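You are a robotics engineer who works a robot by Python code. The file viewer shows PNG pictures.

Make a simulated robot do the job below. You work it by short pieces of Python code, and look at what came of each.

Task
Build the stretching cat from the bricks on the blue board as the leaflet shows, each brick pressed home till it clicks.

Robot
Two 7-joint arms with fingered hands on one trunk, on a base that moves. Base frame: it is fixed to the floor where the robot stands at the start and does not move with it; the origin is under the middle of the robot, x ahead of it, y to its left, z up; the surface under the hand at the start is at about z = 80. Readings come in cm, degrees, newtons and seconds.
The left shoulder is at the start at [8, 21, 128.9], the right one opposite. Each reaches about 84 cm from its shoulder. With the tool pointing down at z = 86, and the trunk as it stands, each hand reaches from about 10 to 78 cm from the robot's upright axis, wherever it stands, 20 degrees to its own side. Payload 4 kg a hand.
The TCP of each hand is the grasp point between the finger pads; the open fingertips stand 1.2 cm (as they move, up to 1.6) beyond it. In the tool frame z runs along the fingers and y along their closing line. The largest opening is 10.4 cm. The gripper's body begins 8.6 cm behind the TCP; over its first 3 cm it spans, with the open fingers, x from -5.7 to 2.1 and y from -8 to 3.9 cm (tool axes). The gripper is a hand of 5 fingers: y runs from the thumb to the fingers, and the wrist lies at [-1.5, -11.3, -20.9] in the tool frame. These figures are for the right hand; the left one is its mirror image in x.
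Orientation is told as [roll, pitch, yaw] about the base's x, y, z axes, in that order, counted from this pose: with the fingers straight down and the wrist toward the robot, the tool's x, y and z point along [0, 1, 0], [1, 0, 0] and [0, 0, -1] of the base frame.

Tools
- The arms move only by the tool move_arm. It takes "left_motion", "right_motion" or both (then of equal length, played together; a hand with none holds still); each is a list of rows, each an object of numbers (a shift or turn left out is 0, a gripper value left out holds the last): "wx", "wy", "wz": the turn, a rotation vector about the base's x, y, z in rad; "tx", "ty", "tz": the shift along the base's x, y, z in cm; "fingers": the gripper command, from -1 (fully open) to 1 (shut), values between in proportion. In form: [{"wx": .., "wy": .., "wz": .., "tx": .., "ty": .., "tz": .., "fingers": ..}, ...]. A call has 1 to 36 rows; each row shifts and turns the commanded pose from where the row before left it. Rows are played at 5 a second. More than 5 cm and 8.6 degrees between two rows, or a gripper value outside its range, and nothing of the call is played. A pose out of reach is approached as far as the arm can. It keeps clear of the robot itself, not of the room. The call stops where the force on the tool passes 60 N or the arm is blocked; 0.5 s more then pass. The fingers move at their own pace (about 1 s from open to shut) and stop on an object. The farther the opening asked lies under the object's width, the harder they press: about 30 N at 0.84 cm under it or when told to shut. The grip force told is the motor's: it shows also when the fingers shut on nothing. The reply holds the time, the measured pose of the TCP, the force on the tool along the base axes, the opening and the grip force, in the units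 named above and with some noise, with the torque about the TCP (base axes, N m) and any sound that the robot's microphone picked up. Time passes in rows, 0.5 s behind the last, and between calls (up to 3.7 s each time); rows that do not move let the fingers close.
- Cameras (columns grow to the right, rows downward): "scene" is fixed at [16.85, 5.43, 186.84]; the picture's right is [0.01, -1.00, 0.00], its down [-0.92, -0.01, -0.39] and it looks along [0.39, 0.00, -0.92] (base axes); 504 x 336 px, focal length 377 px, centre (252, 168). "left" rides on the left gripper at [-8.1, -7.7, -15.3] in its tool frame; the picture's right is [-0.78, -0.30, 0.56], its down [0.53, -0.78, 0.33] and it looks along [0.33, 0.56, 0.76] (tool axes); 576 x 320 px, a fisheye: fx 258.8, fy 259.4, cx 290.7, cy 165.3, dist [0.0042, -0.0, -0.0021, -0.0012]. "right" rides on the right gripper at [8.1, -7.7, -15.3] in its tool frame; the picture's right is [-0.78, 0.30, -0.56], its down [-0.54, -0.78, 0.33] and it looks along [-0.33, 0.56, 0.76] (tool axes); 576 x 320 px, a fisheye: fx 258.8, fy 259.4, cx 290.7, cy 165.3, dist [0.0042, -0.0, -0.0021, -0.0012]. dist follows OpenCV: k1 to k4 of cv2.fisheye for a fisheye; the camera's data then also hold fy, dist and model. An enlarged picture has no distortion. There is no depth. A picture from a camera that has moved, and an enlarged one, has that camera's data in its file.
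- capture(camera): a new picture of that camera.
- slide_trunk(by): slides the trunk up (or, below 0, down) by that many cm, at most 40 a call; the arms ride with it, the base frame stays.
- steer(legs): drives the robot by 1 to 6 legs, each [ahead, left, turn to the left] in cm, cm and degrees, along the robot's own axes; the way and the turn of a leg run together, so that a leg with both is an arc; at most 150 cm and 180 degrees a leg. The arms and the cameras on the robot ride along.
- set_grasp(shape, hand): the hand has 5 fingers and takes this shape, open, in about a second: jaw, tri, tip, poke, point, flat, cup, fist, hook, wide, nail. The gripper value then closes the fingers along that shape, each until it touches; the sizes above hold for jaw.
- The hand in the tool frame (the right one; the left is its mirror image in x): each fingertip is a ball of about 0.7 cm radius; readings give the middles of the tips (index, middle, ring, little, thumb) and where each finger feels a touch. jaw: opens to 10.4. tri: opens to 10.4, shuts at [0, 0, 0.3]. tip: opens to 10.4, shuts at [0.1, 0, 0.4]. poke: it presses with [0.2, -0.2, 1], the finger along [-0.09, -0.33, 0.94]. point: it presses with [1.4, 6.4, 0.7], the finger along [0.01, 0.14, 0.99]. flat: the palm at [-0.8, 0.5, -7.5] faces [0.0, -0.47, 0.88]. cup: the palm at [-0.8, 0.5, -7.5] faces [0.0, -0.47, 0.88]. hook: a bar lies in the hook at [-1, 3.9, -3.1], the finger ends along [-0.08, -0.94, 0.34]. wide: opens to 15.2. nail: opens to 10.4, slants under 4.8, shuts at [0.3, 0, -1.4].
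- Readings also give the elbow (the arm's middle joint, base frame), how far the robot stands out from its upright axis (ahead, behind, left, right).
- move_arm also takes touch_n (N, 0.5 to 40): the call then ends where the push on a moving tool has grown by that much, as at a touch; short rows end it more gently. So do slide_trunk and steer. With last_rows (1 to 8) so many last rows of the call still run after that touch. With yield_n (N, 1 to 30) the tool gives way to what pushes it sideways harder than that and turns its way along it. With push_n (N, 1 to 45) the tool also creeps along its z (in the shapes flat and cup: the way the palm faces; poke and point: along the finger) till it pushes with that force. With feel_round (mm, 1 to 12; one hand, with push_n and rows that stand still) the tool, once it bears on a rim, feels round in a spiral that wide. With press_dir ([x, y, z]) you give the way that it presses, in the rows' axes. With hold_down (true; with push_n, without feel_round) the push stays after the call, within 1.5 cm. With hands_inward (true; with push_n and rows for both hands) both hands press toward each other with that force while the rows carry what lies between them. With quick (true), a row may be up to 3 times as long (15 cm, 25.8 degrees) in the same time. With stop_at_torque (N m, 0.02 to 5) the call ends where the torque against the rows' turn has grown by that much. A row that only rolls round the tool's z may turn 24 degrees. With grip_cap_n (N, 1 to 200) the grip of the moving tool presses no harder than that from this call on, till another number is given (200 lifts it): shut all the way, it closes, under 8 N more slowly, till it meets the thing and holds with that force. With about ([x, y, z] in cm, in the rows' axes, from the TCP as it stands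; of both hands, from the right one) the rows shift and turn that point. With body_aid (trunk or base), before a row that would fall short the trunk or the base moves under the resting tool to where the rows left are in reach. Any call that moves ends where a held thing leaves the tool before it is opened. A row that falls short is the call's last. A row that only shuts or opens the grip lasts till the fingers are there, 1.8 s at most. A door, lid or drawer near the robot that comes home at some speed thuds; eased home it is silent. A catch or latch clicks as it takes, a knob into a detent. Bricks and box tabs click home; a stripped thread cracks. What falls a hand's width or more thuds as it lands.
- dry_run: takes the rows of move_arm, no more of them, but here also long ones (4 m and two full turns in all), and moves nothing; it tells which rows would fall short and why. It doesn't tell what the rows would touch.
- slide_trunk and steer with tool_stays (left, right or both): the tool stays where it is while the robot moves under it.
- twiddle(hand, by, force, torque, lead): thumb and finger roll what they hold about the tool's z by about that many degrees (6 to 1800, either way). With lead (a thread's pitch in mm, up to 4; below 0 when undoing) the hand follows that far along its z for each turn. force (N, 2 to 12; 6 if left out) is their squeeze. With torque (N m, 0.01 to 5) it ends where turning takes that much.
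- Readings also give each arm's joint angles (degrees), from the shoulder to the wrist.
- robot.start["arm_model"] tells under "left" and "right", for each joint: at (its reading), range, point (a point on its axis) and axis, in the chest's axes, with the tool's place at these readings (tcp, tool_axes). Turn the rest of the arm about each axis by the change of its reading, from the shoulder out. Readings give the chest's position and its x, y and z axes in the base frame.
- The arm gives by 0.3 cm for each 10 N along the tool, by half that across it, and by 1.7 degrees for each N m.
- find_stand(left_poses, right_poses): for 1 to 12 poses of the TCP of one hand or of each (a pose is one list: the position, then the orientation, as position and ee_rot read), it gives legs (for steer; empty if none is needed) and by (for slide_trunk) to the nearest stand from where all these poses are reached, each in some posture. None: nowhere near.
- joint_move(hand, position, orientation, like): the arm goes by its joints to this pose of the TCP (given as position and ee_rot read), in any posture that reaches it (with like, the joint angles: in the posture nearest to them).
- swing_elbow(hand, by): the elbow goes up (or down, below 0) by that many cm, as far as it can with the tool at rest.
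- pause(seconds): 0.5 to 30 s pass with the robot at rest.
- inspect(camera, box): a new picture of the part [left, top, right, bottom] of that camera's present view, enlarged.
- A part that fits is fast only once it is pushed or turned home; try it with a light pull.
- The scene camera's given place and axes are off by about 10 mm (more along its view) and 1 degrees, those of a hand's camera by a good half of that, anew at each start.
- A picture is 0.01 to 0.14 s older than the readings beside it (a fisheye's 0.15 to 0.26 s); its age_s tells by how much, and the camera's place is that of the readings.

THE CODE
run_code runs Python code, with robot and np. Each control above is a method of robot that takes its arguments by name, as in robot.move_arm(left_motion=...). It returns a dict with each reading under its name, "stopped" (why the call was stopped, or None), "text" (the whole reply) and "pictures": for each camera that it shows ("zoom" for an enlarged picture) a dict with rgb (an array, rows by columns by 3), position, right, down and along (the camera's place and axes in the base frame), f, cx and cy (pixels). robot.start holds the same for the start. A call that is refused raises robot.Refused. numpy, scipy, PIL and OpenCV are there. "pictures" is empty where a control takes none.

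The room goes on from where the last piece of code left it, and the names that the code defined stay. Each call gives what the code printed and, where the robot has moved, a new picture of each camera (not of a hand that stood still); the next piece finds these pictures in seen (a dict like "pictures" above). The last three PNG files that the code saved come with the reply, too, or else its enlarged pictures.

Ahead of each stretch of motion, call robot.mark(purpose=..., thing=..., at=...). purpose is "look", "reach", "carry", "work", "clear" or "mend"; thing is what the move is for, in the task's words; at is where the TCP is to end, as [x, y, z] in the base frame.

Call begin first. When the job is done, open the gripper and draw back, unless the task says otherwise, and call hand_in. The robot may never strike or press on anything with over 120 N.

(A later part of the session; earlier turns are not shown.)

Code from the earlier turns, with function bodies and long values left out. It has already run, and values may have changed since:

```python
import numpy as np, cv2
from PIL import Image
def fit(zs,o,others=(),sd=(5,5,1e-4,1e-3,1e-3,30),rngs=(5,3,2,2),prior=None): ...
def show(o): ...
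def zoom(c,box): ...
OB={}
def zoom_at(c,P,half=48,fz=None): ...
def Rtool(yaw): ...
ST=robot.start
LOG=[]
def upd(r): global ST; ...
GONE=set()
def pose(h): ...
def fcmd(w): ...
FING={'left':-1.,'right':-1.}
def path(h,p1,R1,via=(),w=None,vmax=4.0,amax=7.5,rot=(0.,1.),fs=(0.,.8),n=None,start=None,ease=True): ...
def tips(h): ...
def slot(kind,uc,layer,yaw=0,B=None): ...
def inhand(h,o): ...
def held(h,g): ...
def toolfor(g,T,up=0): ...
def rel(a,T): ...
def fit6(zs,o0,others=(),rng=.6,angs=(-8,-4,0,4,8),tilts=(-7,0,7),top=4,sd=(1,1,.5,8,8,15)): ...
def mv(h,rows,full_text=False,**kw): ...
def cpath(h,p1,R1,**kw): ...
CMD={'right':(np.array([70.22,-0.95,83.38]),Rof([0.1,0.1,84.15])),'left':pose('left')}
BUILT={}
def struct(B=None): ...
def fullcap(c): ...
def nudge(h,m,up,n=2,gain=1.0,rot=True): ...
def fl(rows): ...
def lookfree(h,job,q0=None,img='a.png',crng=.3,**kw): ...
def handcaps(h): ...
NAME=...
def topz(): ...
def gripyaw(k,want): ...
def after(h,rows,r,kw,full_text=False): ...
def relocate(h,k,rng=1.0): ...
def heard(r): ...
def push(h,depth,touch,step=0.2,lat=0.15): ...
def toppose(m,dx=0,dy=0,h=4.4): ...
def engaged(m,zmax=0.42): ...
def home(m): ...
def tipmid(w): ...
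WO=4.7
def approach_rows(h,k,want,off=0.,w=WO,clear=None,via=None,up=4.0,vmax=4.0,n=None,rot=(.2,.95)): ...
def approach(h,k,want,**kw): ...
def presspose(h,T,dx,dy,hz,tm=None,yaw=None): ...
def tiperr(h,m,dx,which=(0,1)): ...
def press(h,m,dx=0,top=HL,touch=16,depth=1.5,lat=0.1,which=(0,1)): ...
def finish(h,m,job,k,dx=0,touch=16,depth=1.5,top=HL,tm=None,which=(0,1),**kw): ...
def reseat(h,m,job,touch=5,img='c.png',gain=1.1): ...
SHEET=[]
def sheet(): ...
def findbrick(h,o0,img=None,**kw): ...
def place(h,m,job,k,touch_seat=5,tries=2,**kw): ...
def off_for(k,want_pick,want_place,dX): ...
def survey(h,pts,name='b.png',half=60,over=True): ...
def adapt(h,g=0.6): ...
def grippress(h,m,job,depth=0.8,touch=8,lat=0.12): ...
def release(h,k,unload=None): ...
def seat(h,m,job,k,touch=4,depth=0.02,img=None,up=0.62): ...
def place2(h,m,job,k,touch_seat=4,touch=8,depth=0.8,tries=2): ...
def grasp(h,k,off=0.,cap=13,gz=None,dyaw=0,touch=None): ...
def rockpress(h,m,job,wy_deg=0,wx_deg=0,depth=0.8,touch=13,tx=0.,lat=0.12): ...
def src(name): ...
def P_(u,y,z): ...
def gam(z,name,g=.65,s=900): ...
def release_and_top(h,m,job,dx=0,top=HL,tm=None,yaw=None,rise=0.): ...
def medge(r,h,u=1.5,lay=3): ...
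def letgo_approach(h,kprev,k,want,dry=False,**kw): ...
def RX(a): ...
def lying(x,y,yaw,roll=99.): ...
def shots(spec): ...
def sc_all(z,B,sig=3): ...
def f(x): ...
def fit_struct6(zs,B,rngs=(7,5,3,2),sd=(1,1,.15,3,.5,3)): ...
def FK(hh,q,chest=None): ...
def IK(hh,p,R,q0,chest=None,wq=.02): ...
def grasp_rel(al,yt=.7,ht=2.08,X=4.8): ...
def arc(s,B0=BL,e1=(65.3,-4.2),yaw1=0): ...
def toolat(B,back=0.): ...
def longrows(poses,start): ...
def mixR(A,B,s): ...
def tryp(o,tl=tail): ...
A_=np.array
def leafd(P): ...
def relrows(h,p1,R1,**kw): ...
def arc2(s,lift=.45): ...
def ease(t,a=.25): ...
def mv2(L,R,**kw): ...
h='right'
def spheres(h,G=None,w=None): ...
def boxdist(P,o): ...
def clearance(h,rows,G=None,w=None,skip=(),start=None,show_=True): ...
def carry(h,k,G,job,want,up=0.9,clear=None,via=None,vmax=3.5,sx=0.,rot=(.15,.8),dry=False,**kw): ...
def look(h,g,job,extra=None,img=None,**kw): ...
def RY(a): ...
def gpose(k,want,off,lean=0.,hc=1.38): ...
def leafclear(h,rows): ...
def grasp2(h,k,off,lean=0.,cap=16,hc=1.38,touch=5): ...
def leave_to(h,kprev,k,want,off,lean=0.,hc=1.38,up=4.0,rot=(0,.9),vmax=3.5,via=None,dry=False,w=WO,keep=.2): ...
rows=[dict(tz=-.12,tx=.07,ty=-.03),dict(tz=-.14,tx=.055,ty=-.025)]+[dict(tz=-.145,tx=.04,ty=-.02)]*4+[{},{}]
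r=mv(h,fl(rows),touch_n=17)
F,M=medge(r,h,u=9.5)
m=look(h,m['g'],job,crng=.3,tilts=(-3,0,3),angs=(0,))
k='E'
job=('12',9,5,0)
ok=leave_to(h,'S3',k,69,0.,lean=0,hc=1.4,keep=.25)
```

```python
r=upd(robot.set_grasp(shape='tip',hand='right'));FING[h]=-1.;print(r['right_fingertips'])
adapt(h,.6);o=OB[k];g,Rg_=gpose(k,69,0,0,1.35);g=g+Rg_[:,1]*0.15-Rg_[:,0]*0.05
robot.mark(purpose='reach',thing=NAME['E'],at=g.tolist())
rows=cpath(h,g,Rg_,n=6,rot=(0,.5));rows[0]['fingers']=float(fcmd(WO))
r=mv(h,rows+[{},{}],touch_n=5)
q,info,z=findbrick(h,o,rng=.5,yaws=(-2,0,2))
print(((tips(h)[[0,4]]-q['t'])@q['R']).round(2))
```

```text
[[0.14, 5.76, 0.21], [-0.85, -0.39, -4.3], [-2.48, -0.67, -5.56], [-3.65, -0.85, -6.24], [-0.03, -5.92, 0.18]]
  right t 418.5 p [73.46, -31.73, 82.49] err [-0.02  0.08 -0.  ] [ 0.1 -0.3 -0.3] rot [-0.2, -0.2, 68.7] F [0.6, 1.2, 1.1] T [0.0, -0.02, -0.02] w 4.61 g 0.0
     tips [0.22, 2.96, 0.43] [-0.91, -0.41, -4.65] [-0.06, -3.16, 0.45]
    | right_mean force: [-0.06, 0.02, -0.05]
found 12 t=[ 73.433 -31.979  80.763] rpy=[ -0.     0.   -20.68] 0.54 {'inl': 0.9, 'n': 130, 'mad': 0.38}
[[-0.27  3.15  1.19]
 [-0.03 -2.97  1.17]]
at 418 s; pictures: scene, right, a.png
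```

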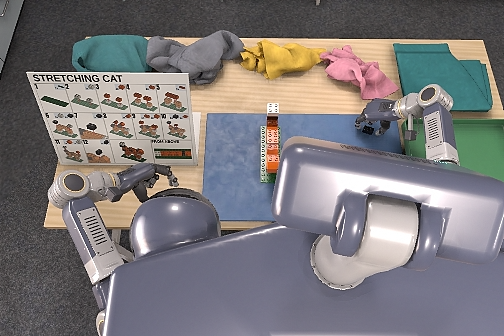

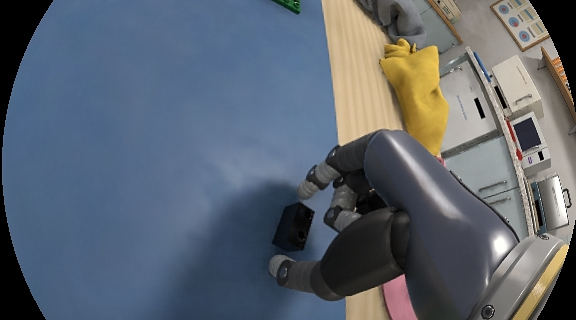

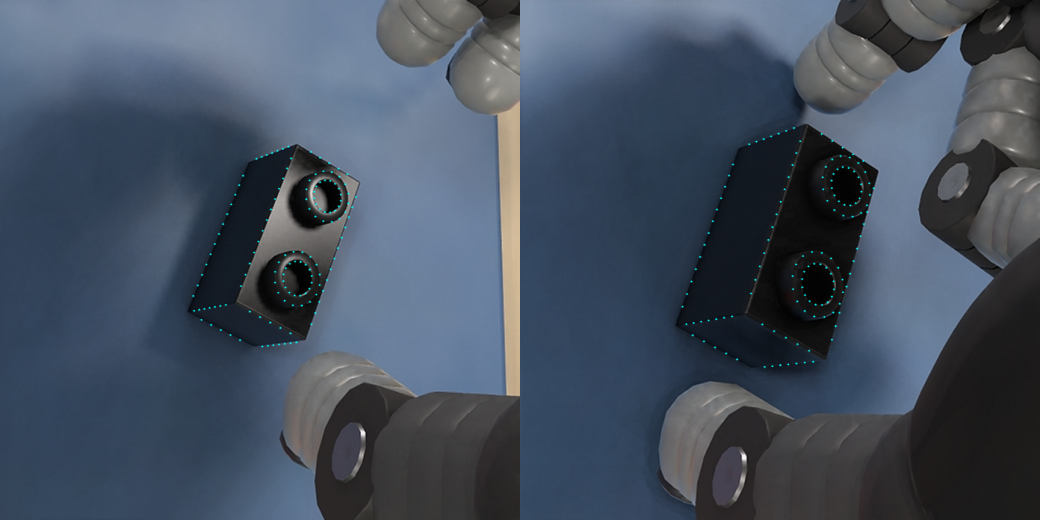

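```python
d=0.14*q['R'][:,0]
r=mv(h,fl([{'tx':d[0],'ty':d[1],'tz':.08},{'fingers':1.0}]),grip_cap_n=12);GONE.add(k);p,R=pose(h)
t=(q['t']-p)@R;t[1]=-.3;G=dict(kind='12',t=t,R=R.T@q['R']);print(t)
fullcap(h);z=zoom_at(h,q['t']+[0,0,1],52);z['caps']=handcaps(h);q2,info=fit6([z],held(h,G),tilts=(-4,0,4),angs=(-6,-3,0,3,6));print(show(q2),info)
if info['inl']>.6:G=inhand(h,q2)
SHEET.clear();T=slot(*job);p0=CMD[h][0]
m=carry(h,k,G,job,90,up=1.2,sx=0.6,clear=96.8,via=[p0+[0,0,7],A_([63,-11,96.5]),np.r_[T['t'][:2]+[.6,.3],97.0]],rot=(.15,.8),extra=[P_(10.5,-1,9.5)])
```

```text
right t 420.1 p [73.55, -31.73, 82.61] err [-0.06  0.13  0.04] [ 0.1 -0.3 -0.3] rot [-0.2, -0.2, 68.7] F [0.1, 0.2, 0.1] T [0.0, -0.01, -0.01] w 2.38 g 11.4
     tips [0.01, 1.96, 0.38] [-0.94, -0.38, -5.3] [-0.03, -2.11, 0.23]
    | right_touch: [[0.06, 1.65, 0.36], -, -, -, [-0.03, -1.61, 0.27]]
[ 0.025 -0.3    1.846]
12 t=[ 73.508 -31.91   80.845] rpy=[ -1.18   1.25 -20.58] {'inl': 0.83, 'n': 111, 'mad': 0.33}
clear: 23.6B 23.7B 24.0B 23.7K1 21.4W3 18.6W3 15.9W3 13.5W3 11.3PL 9.1PL 7.0PL 5.0PL 3.0S3 2.0S3 1.0S3 0.6S3 0.6S3
17 [60.323 -0.994 93.873] every row is in reach
  right t 424.4 p [60.35, -0.69, 93.78] err [ 0.03  0.3  -0.09] [-0.1  0.1 -0.1] rot [-1.2, -1.2, 88.6] F [0.6, 0.4, -0.1] T [0.01, -0.02, -0.02] w 2.38 g 12.2
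     tips [0.01, 1.96, 0.38] [-0.9, -0.3, -5.8] [-0.03, -2.11, 0.23]
    | right_mean force: [0.24, -0.27, -0.38]
    | right_touch: [[-0.06, 1.63, 0.43], -, -, -, [0.01, -1.63, 0.28]]
register r119 [-0.085 -0.102  0.065 -0.221  0.082 -0.226] mad 0.43 n 1277 inl 0.77
plate [65.237 -0.924] -0.61 | HELD rel [0.65  0.049 1.053] [ 0.05  -0.668 -1.323] {'inl': 0.91, 'n': 112, 'mad': 0.22} in tool [ 0.046 -0.148  1.636]
at 424 s; pictures: scene, right, a.png
```

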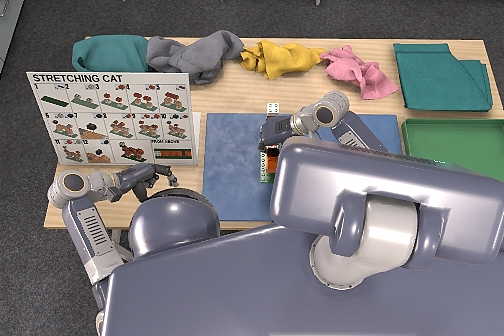

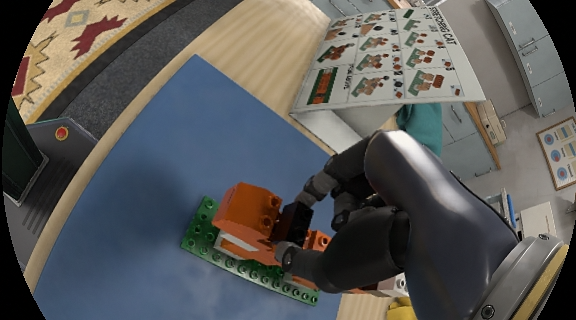

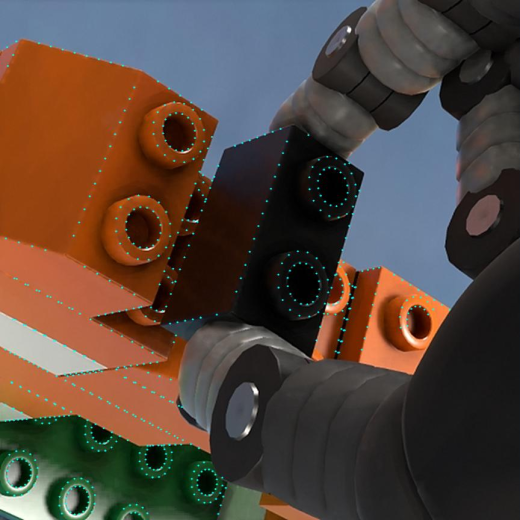

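```python
def look(h,g,job,extra=None,img=None,**kw):
    if extra is None and job[0]=='12':extra=[P_(10.5,-1,9.5)]
    m=look_core(h,g,job,extra=extra,img='tmp_view.jpg',**kw);im=np.array(Image.open('tmp_view.jpg'));SHEET.append(cv2.resize(im[:,:im.shape[1]//2],(520,520),interpolation=cv2.INTER_AREA));sheet();return m
m=seat(h,m,job,k,touch=3,up=0.7,depth=0.1);print(engaged(m),m['click'])
```

```text
right t 426.6 p [59.72, -0.95, 93.27] err [0.03 0.08 0.01] [-0.3  0.1 -0.3] rot [-0.6, -1.0, 89.7] F [-0.4, 0.2, 0.4] T [0.02, 0.0, 0.03] w 2.37 g 11.7
     tips [0.01, 1.9, 0.35] [-0.9, -0.3, -5.8] [-0.06, -2.07, 0.36]
    | right_touch: [[0.04, 1.51, 0.41], -, -, -, [-0.15, -1.61, 0.25]]
    | stopped in row 8 (right hand): the force on the tool changed by as much as was asked; the commanded pose now lies on the row's line, as far along as the tool got
register r120 [-0.107 -0.03   0.006 -0.065  0.213 -0.065] mad 0.41 n 1199 inl 0.77
plate [65.236 -0.953] -0.7 | HELD rel [-0.027 -0.25   0.538] [-0.139  0.008  1.763] {'inl': 0.74, 'n': 92, 'mad': 0.22} in tool [ 0.049 -0.222  1.536]
False []
at 427 s; pictures: scene, right, a.png
```

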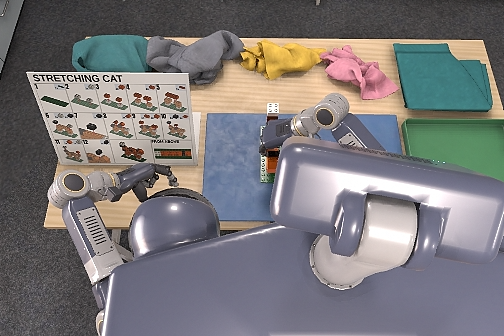

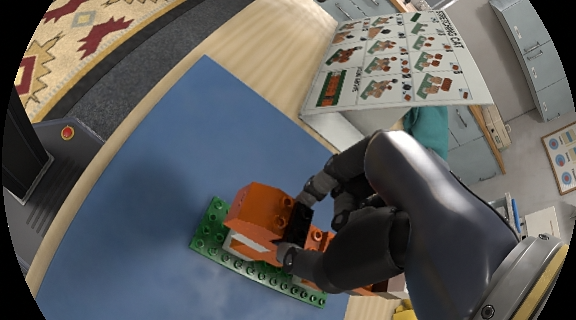

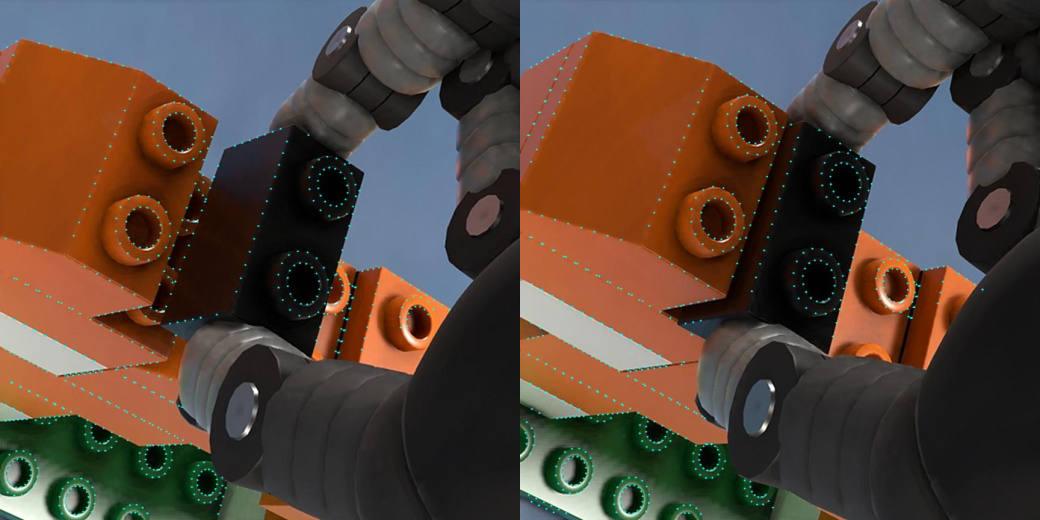

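```python
rows=[dict(ty=.1,tx=.01,tz=.03,wz=np.radians(-.4))]*2+[{}]+[{'tz':-0.11}]*4+[{}]
r=mv(h,fl(rows),touch_n=3.0);m=look(h,m['g'],job,crng=.3,tilts=(0,),angs=(-3,0,3));print(engaged(m),heard(r))
fullcap('left');gam(zoom_at('left',P_(9,1.6,10.5),16),'b.png')
```

```text
right t 428.4 p [59.72, -0.59, 93.16] err [0.01 0.24 0.  ] [0.1 0.1 0.1] rot [-0.6, -1.4, 89.3] F [-0.1, 0.3, 0.0] T [-0.01, 0.0, 0.0] w 2.37 g 11.5
     tips [0.01, 1.9, 0.35] [-0.85, -0.31, -5.95] [-0.03, -2.1, 0.31]
    | right_touch: [[0.09, 1.58, 0.41], -, -, -, [0.04, -1.6, 0.3]]
    | stopped in row 7 (right hand): the force on the tool changed by as much as was asked; the commanded pose now lies on the row's line, as far along as the tool got
register r121 [-0.052  0.004  0.106 -0.063  0.058 -0.026] mad 0.4 n 1203 inl 0.77
plate [65.252 -0.991] -0.76 | HELD rel [0.039 0.094 0.438] [ 0.559  0.092 -0.156] {'inl': 0.73, 'n': 88, 'mad': 0.2} in tool [ 0.037 -0.168  1.64 ]
False []
at 428 s; pictures: scene, a.png, b.png
```

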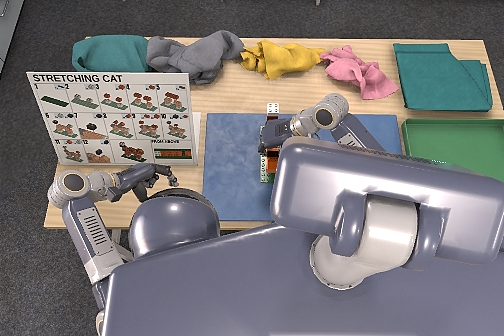

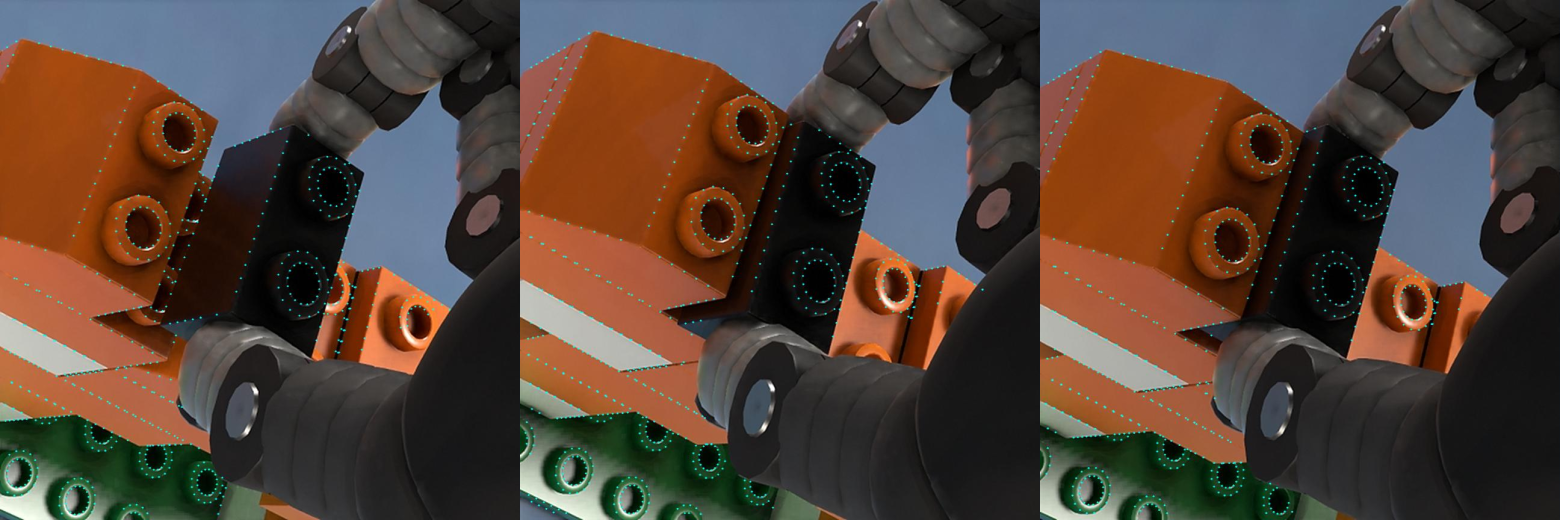

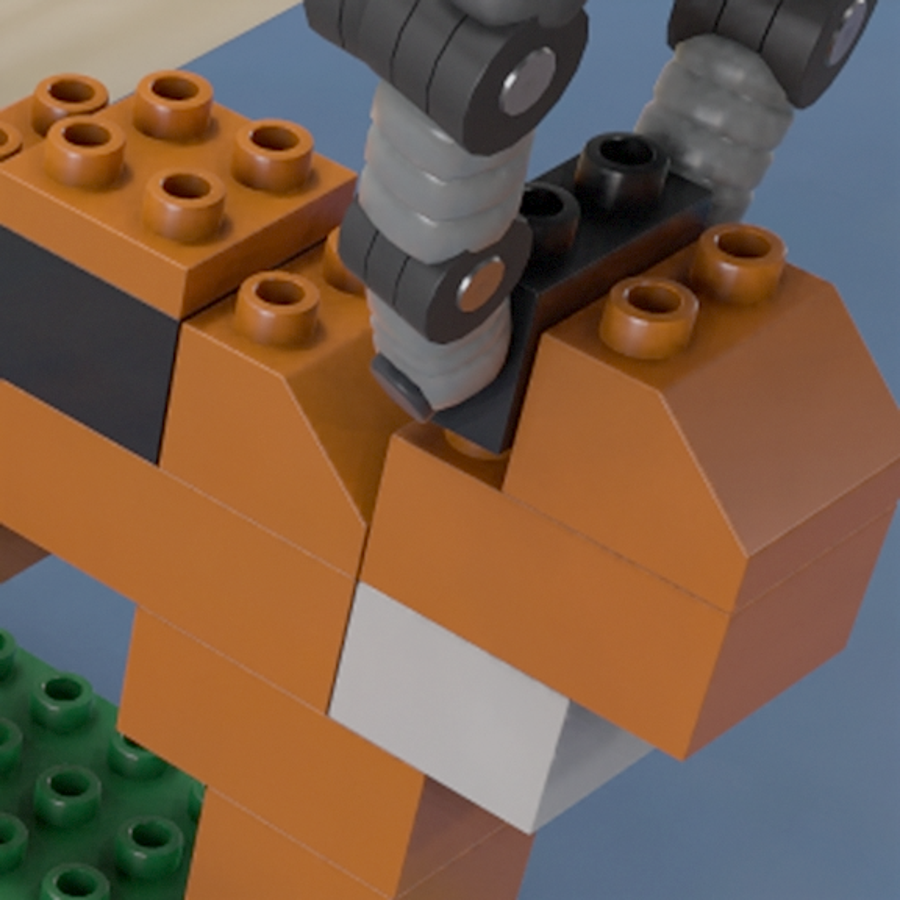

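```python
rows=[dict(ty=-.06,tx=-.02,tz=0.0),dict(ty=-.04,tx=-.01,tz=-.06)]+[{'tz':-0.1}]*3+[{}]
r=mv(h,fl(rows),touch_n=3.0);m=look(h,m['g'],job,crng=.3,tilts=(0,),angs=(-3,0,3));print(engaged(m),heard(r))
```

```text
right t 430.2 p [59.66, -0.83, 93.01] err [-0.02  0.1   0.01] [0.1 0.1 0.1] rot [-0.6, -1.4, 89.3] F [0.3, -0.1, 0.2] T [-0.01, 0.0, -0.03] w 2.38 g 12.0
     tips [0.01, 1.9, 0.35] [-0.85, -0.31, -5.95] [-0.03, -2.1, 0.31]
    | right_touch: [[0.0, 1.5, 0.36], -, -, -, [-0.15, -1.6, 0.34]]
    | stopped in row 6 (right hand): the force on the tool changed by as much as was asked; the commanded pose now lies on the row's line, as far along as the tool got
register r122 [-0.102 -0.036  0.109 -0.156  0.177 -0.067] mad 0.39 n 1218 inl 0.77
plate [65.247 -0.971] -0.82 | HELD rel [ 0.017 -0.008  0.283] [ 1.091 -0.048 -0.128] {'inl': 0.75, 'n': 92, 'mad': 0.21} in tool [ 0.028 -0.156  1.651]
True []
at 430 s; pictures: scene, a.png
```

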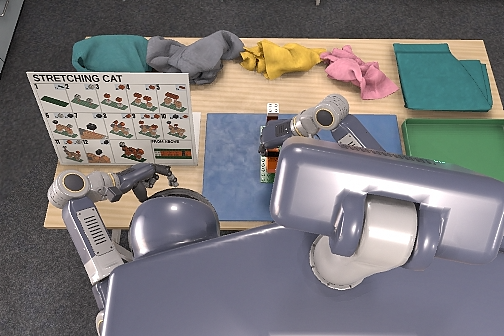

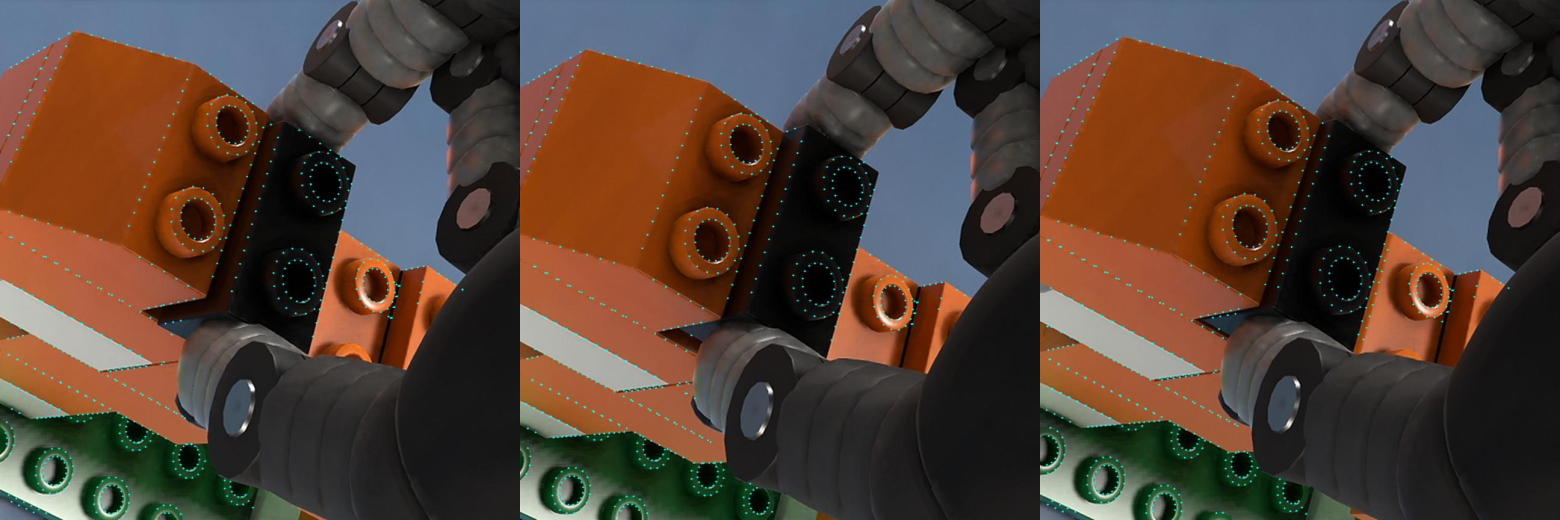

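```python
r=mv(h,fl([dict(tz=-.145,ty=-.012,wx=np.radians(-.1))]*6+[{}]),touch_n=15)
m=look(h,m['g'],job,crng=.3,tilts=(-3,0,3),angs=(0,));print(home(m),heard(r))
fullcap('left');gam(zoom_at('left',P_(9,1.6,10.5),16),'b.png')
```

```text
right t 431.7 p [59.68, -0.94, 92.69] err [0.   0.07 0.56] [ 0.4 -0.2 -0.1] rot [-0.9, -1.1, 89.1] F [-0.8, 0.2, 10.4] T [-0.07, 0.0, 0.02] w 2.43 g 12.2
     tips [0.01, 1.9, 0.35] [-0.85, -0.31, -5.95] [-0.03, -2.1, 0.31]
    | right_touch: [[-0.13, 1.49, 0.44], -, -, -, [-0.01, -1.63, 0.36]]
    | heard: click
register r123 [-0.092 -0.048  0.078 -0.151  0.145 -0.132] mad 0.4 n 1296 inl 0.78
plate [65.233 -0.959] -0.78 | HELD rel [-0.278 -0.292  0.401] [-2.     0.25  -1.666] {'inl': 0.64, 'n': 96, 'mad': 0.41} in tool [ 0.318 -0.441  1.158]
False ['heard: click']
at 432 s; pictures: scene, right, a.png, b.png
```

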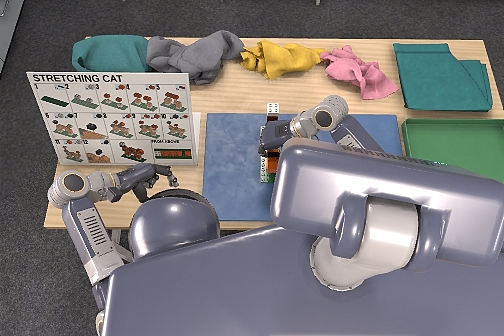

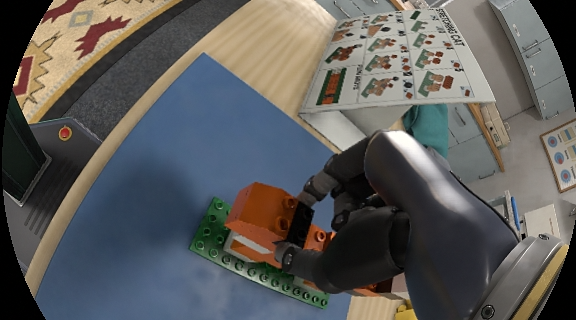

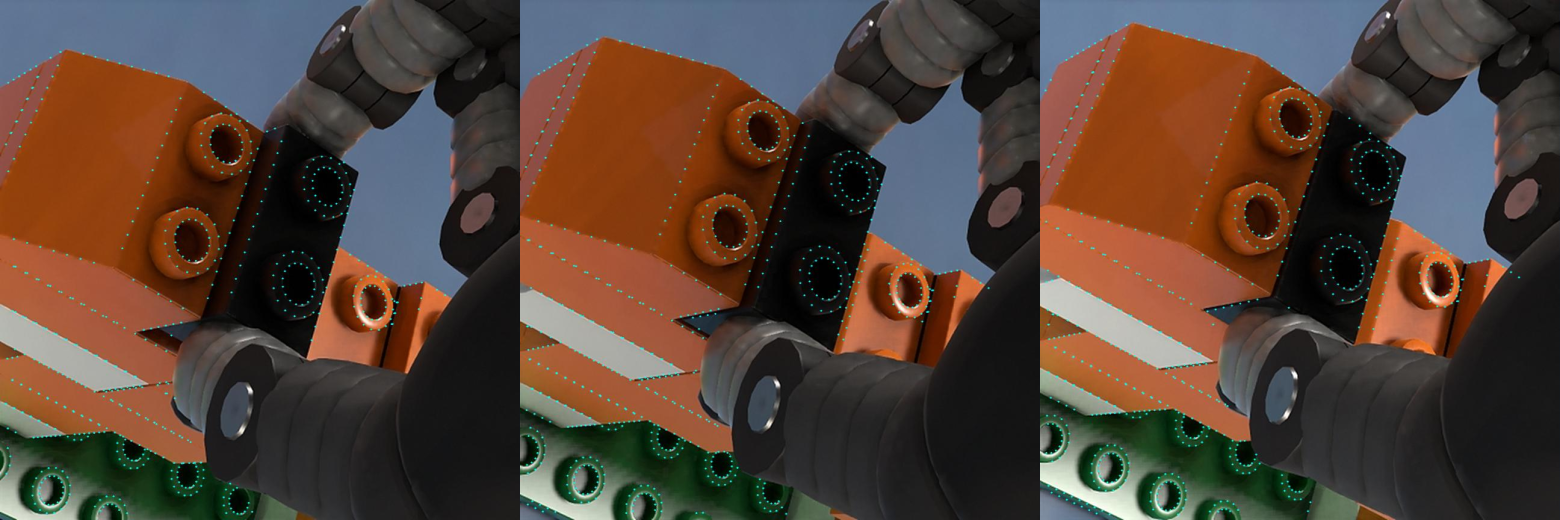

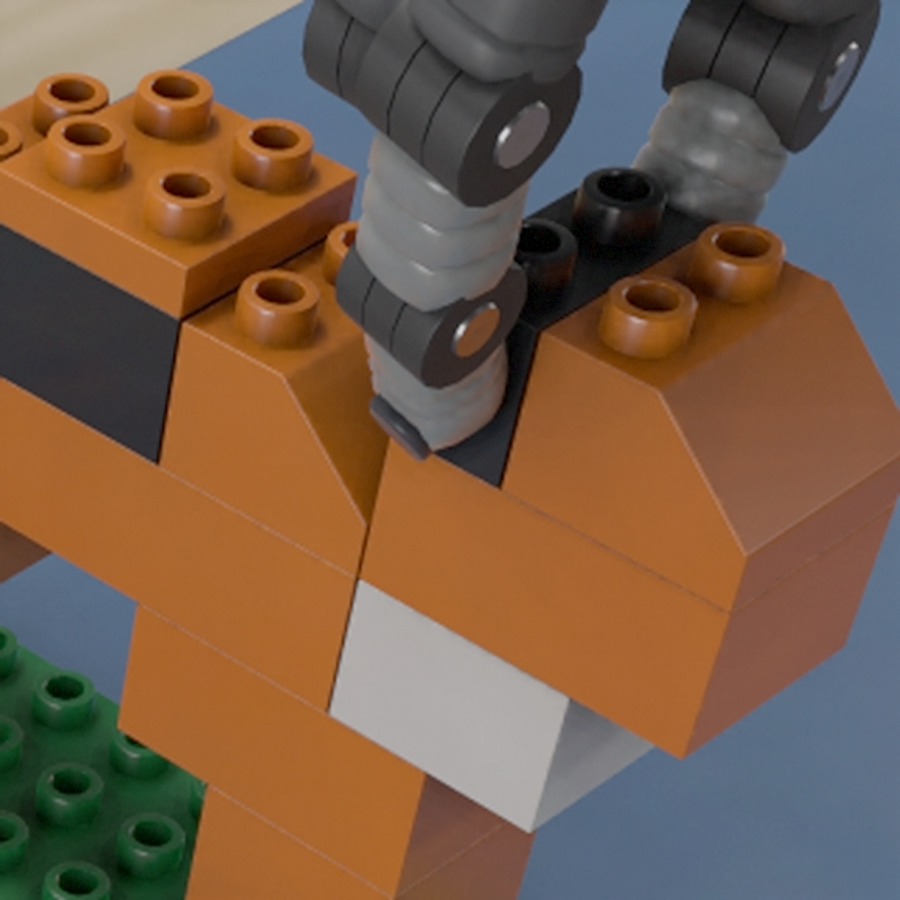

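```python
BUILT['E']=job
pm=pose(h)[0];p0,R0_=CMD[h];e=(pm-p0)*.8;pEnd=A_([60,-24,97.])
robot.mark(purpose='clear',thing='the finished cat',at=pEnd.tolist())
r=mv(h,fl([dict(tx=e[0],ty=e[1],tz=e[2]),{'fingers':fcmd(5.2)}]))
if not any(x is not None for x in (r.get('right_touch') or [])):
    p0,R0_=CMD[h];dz=3.4;lift=[{'tz':dz*.25},{'tz':dz*.375},{'tz':dz*.375}];ps=p0+[0,0,dz]
    rows=fl(lift+path(h,pEnd,Rtool(88),start=(ps,R0_),via=[ps+[0,0,2.2]],vmax=3.5)+[{}]);c=clearance(h,rows)
    d=robot.dry_run(right_motion=rows)
    if c[3:].min()>.8 and d['text'].startswith('every'):r=mv(h,rows)
```

```text
right t 433.6 p [59.71, -0.67, 92.62] err [0.04 0.16 0.08] [0.3 0.1 0.1] rot [-0.6, -1.0, 89.3] F [-0.2, 0.3, 0.3] T [0.02, 0.02, -0.05] w 5.26 g 0.1
     tips [0.0, 3.31, 0.38] [-0.9, -0.39, -4.69] [0.04, -3.33, 0.2]
clear: 0.6E 0.7E 1.4E 2.2E 2.9E 3.2E 3.3E 4.7E 7.2E 9.8E 12.5E 15.0E 16.5E 16.9E
  right t 436.6 p [59.98, -23.98, 97.07] err [-0.02  0.02  0.07] [0.3 0.1 0.2] rot [0.1, -0.3, 88.2] F [0.1, 0.4, -1.0] T [-0.01, 0.0, 0.02] w 5.26 g 0.0
     tips [0.0, 3.31, 0.38] [-0.9, -0.39, -4.69] [0.04, -3.33, 0.2]
at 437 s; pictures: scene, right
```

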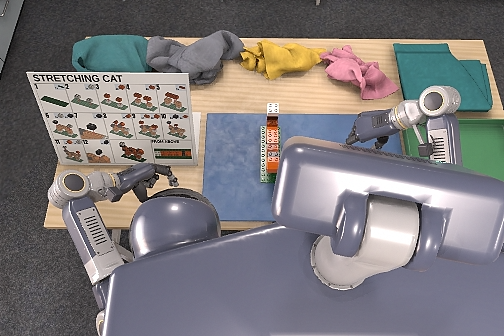

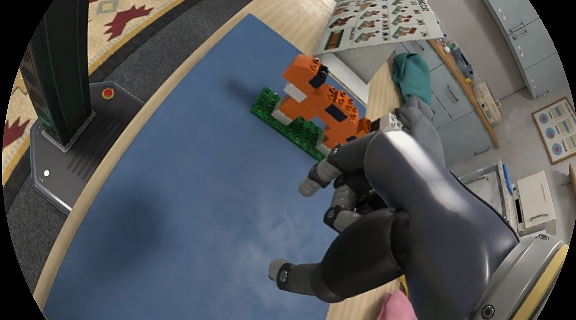

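```python
def check(hh,pts,half):
    zs=shots([(hh,pts,half)]);Bq=fit_struct6(zs,OB['B'],sd=(1,1,1,1,1,3),rngs=(12,8,5,3,2,2));S_=struct(Bq)
    for kk in BUILT:
        q,info=fit(zs,S_[kk],list(S_.values()),sd=(.05,.05,.3,2,2,1),rngs=(3,2,2))
        if info:d,a=rel(q,S_[kk]);print('  ',kk,d.round(2),a.round(1),info)
    return zs,Bq
zl,Bl=check('left',[P_(1.5,1.6,9.5),P_(5.5,1.6,8),P_(9.5,1.6,8.5),P_(3,1.6,3),P_(8.5,1.6,3)],24)
zr,Br=check('right',[P_(9.5,-1.6,9),P_(5,-1.6,8),P_(8.5,-1.6,3)],26)
gam(zoom_at('left',P_(5.5,0,6.5),54),'a.png',g=.8,s=1100);gam(zoom_at('right',P_(6,0,6.5),66),'b.png',g=.8,s=1100)
fullcap('scene');za=zoom('scene',[116,138,158,166]);zb=zoom('scene',[216,96,336,176]);Image.fromarray(np.hstack([cv2.resize(z['rgb'],None,fx=1.6,fy=1.6,interpolation=cv2.INTER_CUBIC) for z in(za,zb)])).save('c.png')
```

```text
fit [-0.03 -0.04  0.16  0.01 -0.15  0.08] n 5436 med 0.2
   W1 [-0.02  0.02  0.03] [0.5 0.5 0.4] {'inl': 0.98, 'n': 173, 'mad': 0.28}
   W4 [-0.01  0.02  0.03] [ 0.5  0.5 -0.1] {'inl': 0.95, 'n': 133, 'mad': 0.21}
   O2 [ 0.01 -0.01  0.02] [-0.3 -0.3  0.2] {'inl': 0.72, 'n': 104, 'mad': 0.17}
   O1 [ 0.02 -0.01  0.02] [-0.8 -0.5  0.3] {'inl': 0.88, 'n': 129, 'mad': 0.15}
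   T1 [-0.01 -0.02  0.01] [-0.4  0.7  0. ] {'inl': 0.82, 'n': 194, 'mad': 0.35}
   T2 [ 0.01 -0.03  0.04] [-0.9 -0.7 -0.1] {'inl': 0.64, 'n': 94, 'mad': 0.17}
   L [ 0.01  0.03 -0.  ] [ 1.1 -0.6 -0.1] {'inl': 0.78, 'n': 301, 'mad': 0.45}
   W2 [ 0.    0.03 -0.01] [ 1.3 -0.   0.2] {'inl': 0.99, 'n': 132, 'mad': 0.18}
   K3 [-0.01 -0.    0.01] [ 0.3 -0.2  0.6] {'inl': 1.0, 'n': 118, 'mad': 0.13}
   K2 [0.04 0.02 0.03] [-0.1 -0.6  0.7] {'inl': 1.0, 'n': 155, 'mad': 0.15}
   S2 [0.01 0.   0.01] [-0.2 -0.5  0.1] {'inl': 0.69, 'n': 232, 'mad': 0.45}
   S1 [-0.    0.01 -0.  ] [-0.3 -0.2  0.5] {'inl': 0.76, 'n': 263, 'mad': 0.42}
   O3 [0.01 0.01 0.01] [ 0.2 -0.2  0.2] {'inl': 0.79, 'n': 231, 'mad': 0.49}
   T3 [ 0.01 -0.03  0.01] [-0.7 -0.1  0.1] {'inl': 0.83, 'n': 136, 'mad': 0.17}
   PL [ 0.   -0.   -0.02] [-0.2 -0.2  0.1] {'inl': 0.93, 'n': 393, 'mad': 0.25}
   K1 [-0.    0.01  0.01] [0.  0.6 0.1] {'inl': 0.92, 'n': 85, 'mad': 0.24}
   W3 [ 0.01  0.01 -0.01] [-0.2  0.4  0.2] {'inl': 0.95, 'n': 83, 'mad': 0.21}
   S3 [-0.02  0.02 -0.01] [ 0.  -0.  -0.4] {'inl': 0.76, 'n': 142, 'mad': 0.43}
   E [ 0.   -0.02 -0.  ] [-0.1 -0.1 -0.3] {'inl': 0.81, 'n': 127, 'mad': 0.48}
fit [ 0.18 -0.18 -0.   -0.09  0.17  0.13] n 2999 med 0.18
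   W1 [-0.01 -0.01  0.02] [-0.6  0.5 -0.2] {'inl': 0.93, 'n': 56, 'mad': 0.19}
   W4 [-0.01 -0.02  0.01] [-0.7  0.3 -0.4] {'inl': 0.99, 'n': 107, 'mad': 0.16}
   O2 [0.01 0.01 0.02] [ 0.5 -0.3 -0.1] {'inl': 0.91, 'n': 32, 'mad': 0.14}
   O1 [0.01 0.02 0.02] [ 1.  -0.7 -0.3] {'inl': 0.85, 'n': 96, 'mad': 0.2}
   T1 [ 0.01  0.02 -0.  ] [ 0.1  0.2 -0.5] {'inl': 0.56, 'n': 89, 'mad': 0.33}
   T2 [ 0.01 -0.01 -0.  ] [-0.1  0.1 -0.4] {'inl': 0.9, 'n': 44, 'mad': 0.28}
   L [-0.   -0.02 -0.  ] [-1.1  0.3  0. ] {'inl': 0.75, 'n': 140, 'mad': 0.28}
   W2 [ 0.   -0.02  0.  ] [-0.6 -0.1 -0.1] {'inl': 0.98, 'n': 111, 'mad': 0.13}
   K3 [ 0.01 -0.01  0.03] [-0.1  0.   0.1] {'inl': 0.83, 'n': 10, 'mad': 0.13}
   K2 [0.   0.   0.01] [-0.  0. -0.] {'inl': 1.0, 'n': 73, 'mad': 0.18}
   S2 [0.01 0.02 0.02] [ 0.4 -0.3 -0. ] {'inl': 0.85, 'n': 121, 'mad': 0.33}
   S1 [-0.01 -0.02 -0.01] [-0.3  0.2  0.1] {'inl': 0.89, 'n': 239, 'mad': 0.32}
   O3 [ 0.01 -0.01  0.01] [ 0.2  0.2 -0.3] {'inl': 0.91, 'n': 32, 'mad': 0.2}
   T3 [ 0.   -0.03 -0.01] [-0.6 -0.4 -0.1] {'inl': 0.91, 'n': 131, 'mad': 0.21}
   PL [ 0.    0.01 -0.01] [ 0.3 -0.2 -0.2] {'inl': 0.94, 'n': 204, 'mad': 0.23}
   S3 [-0.01 -0.   -0.  ] [-0.4 -0.2 -0.1] {'inl': 0.82, 'n': 138, 'mad': 0.43}
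   E [ 0.    0.01 -0.01] [0.4 0.2 0. ] {'inl': 0.92, 'n': 117, 'mad': 0.32}
at 437 s; pictures: a.png, b.png, c.png
```

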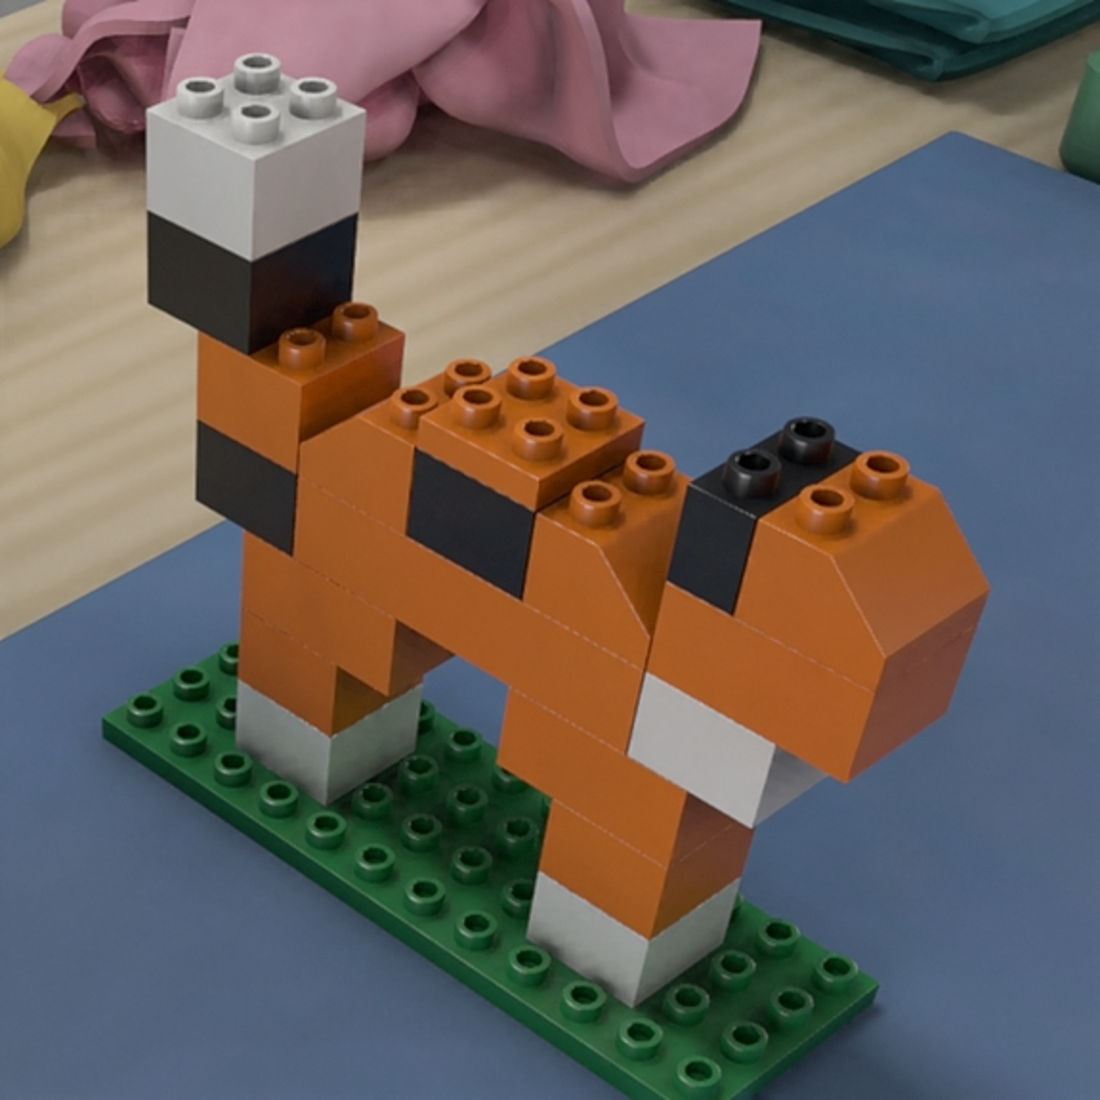

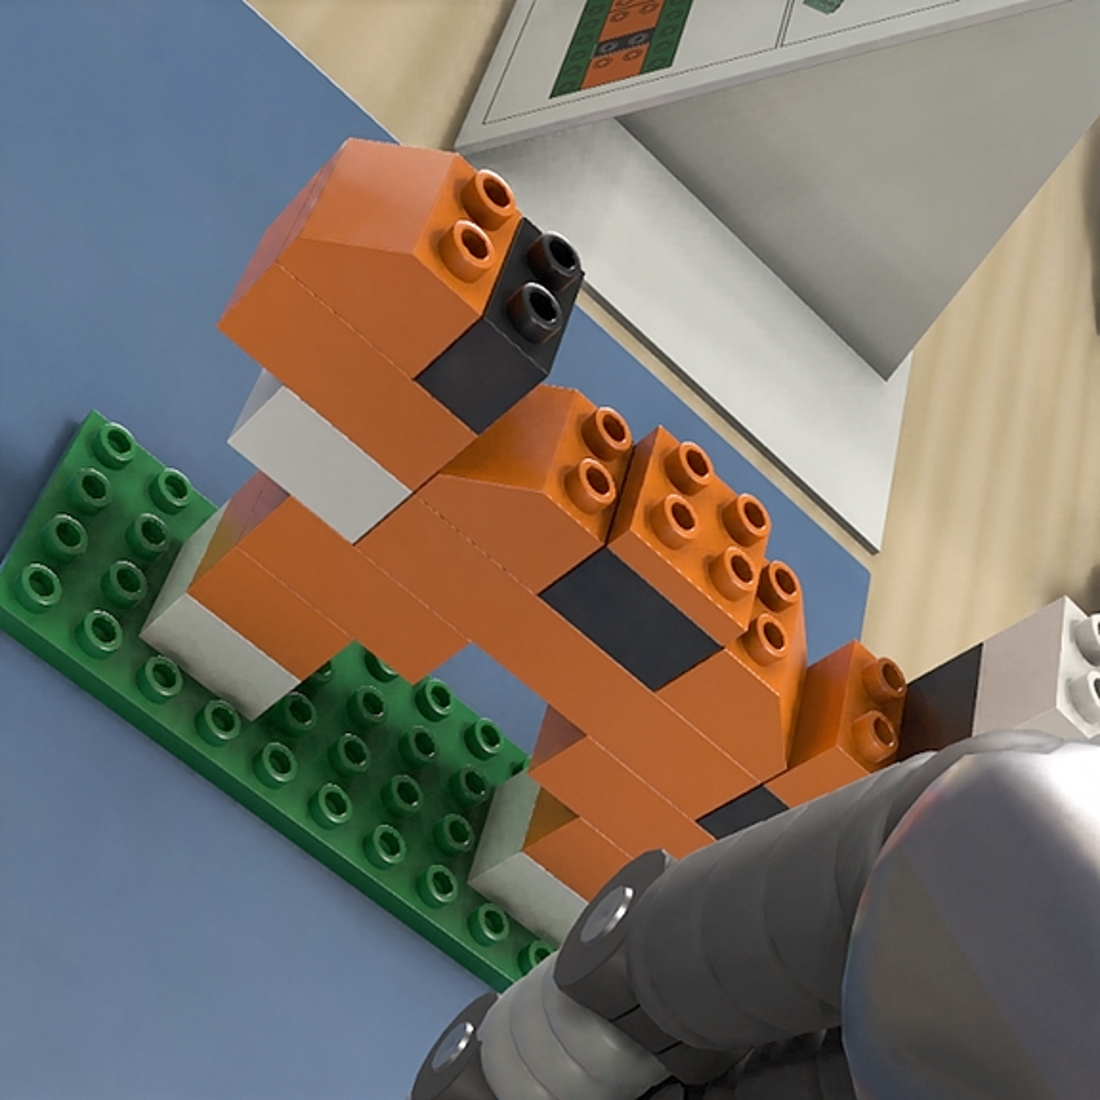

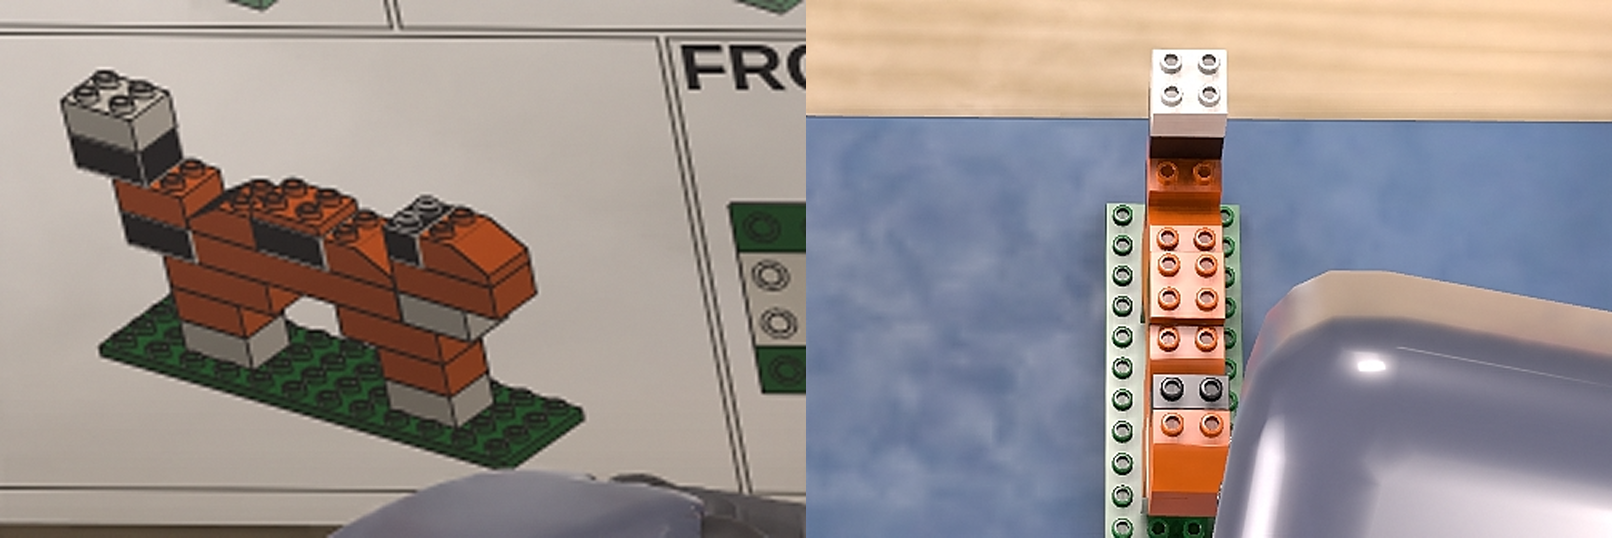

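```python
S=[(r['t'],heard(r)) for r in LOG if heard(r)];print(S);print(sum('click' in x for t,l in S for x in l),'clicks for',len(BUILT),'bricks')
print(ST['left_position'],ST['left_gripper_width'],ST['right_position'],ST['right_gripper_width'],show(OB['B']))
```

```text
[(48.7, ['heard: click']), (63.2, ['heard: click']), (83.0, ['heard: click']), (105.0, ['heard: click']), (120.3, ['heard: click']), (138.2, ['heard: click']), (155.2, ['heard: click']), (168.8, ['heard: click']), (181.8, ['heard: click']), (198.6, ['heard: click']), (218.1, ['heard: click']), (239.2, ['heard: click']), (260.1, ['heard: pop']), (262.1, ['heard: click']), (267.9, ['heard: click']), (291.1, ['heard: click']), (348.4, ['heard: click']), (368.0, ['heard: click']), (388.7, ['heard: click']), (409.5, ['heard: click']), (431.7, ['heard: click'])]
20 clicks for 19 bricks
[46.995, 26.953, 95.92] 5.01 [60.046, -24.002, 96.994] 5.26 base t=[65.233 -0.959 80.763] rpy=[ 0.    0.   -0.78]
at 437 s; pictures: none, as the robot has not moved
```

Request:
hand_in()

```text
Handed in.
```

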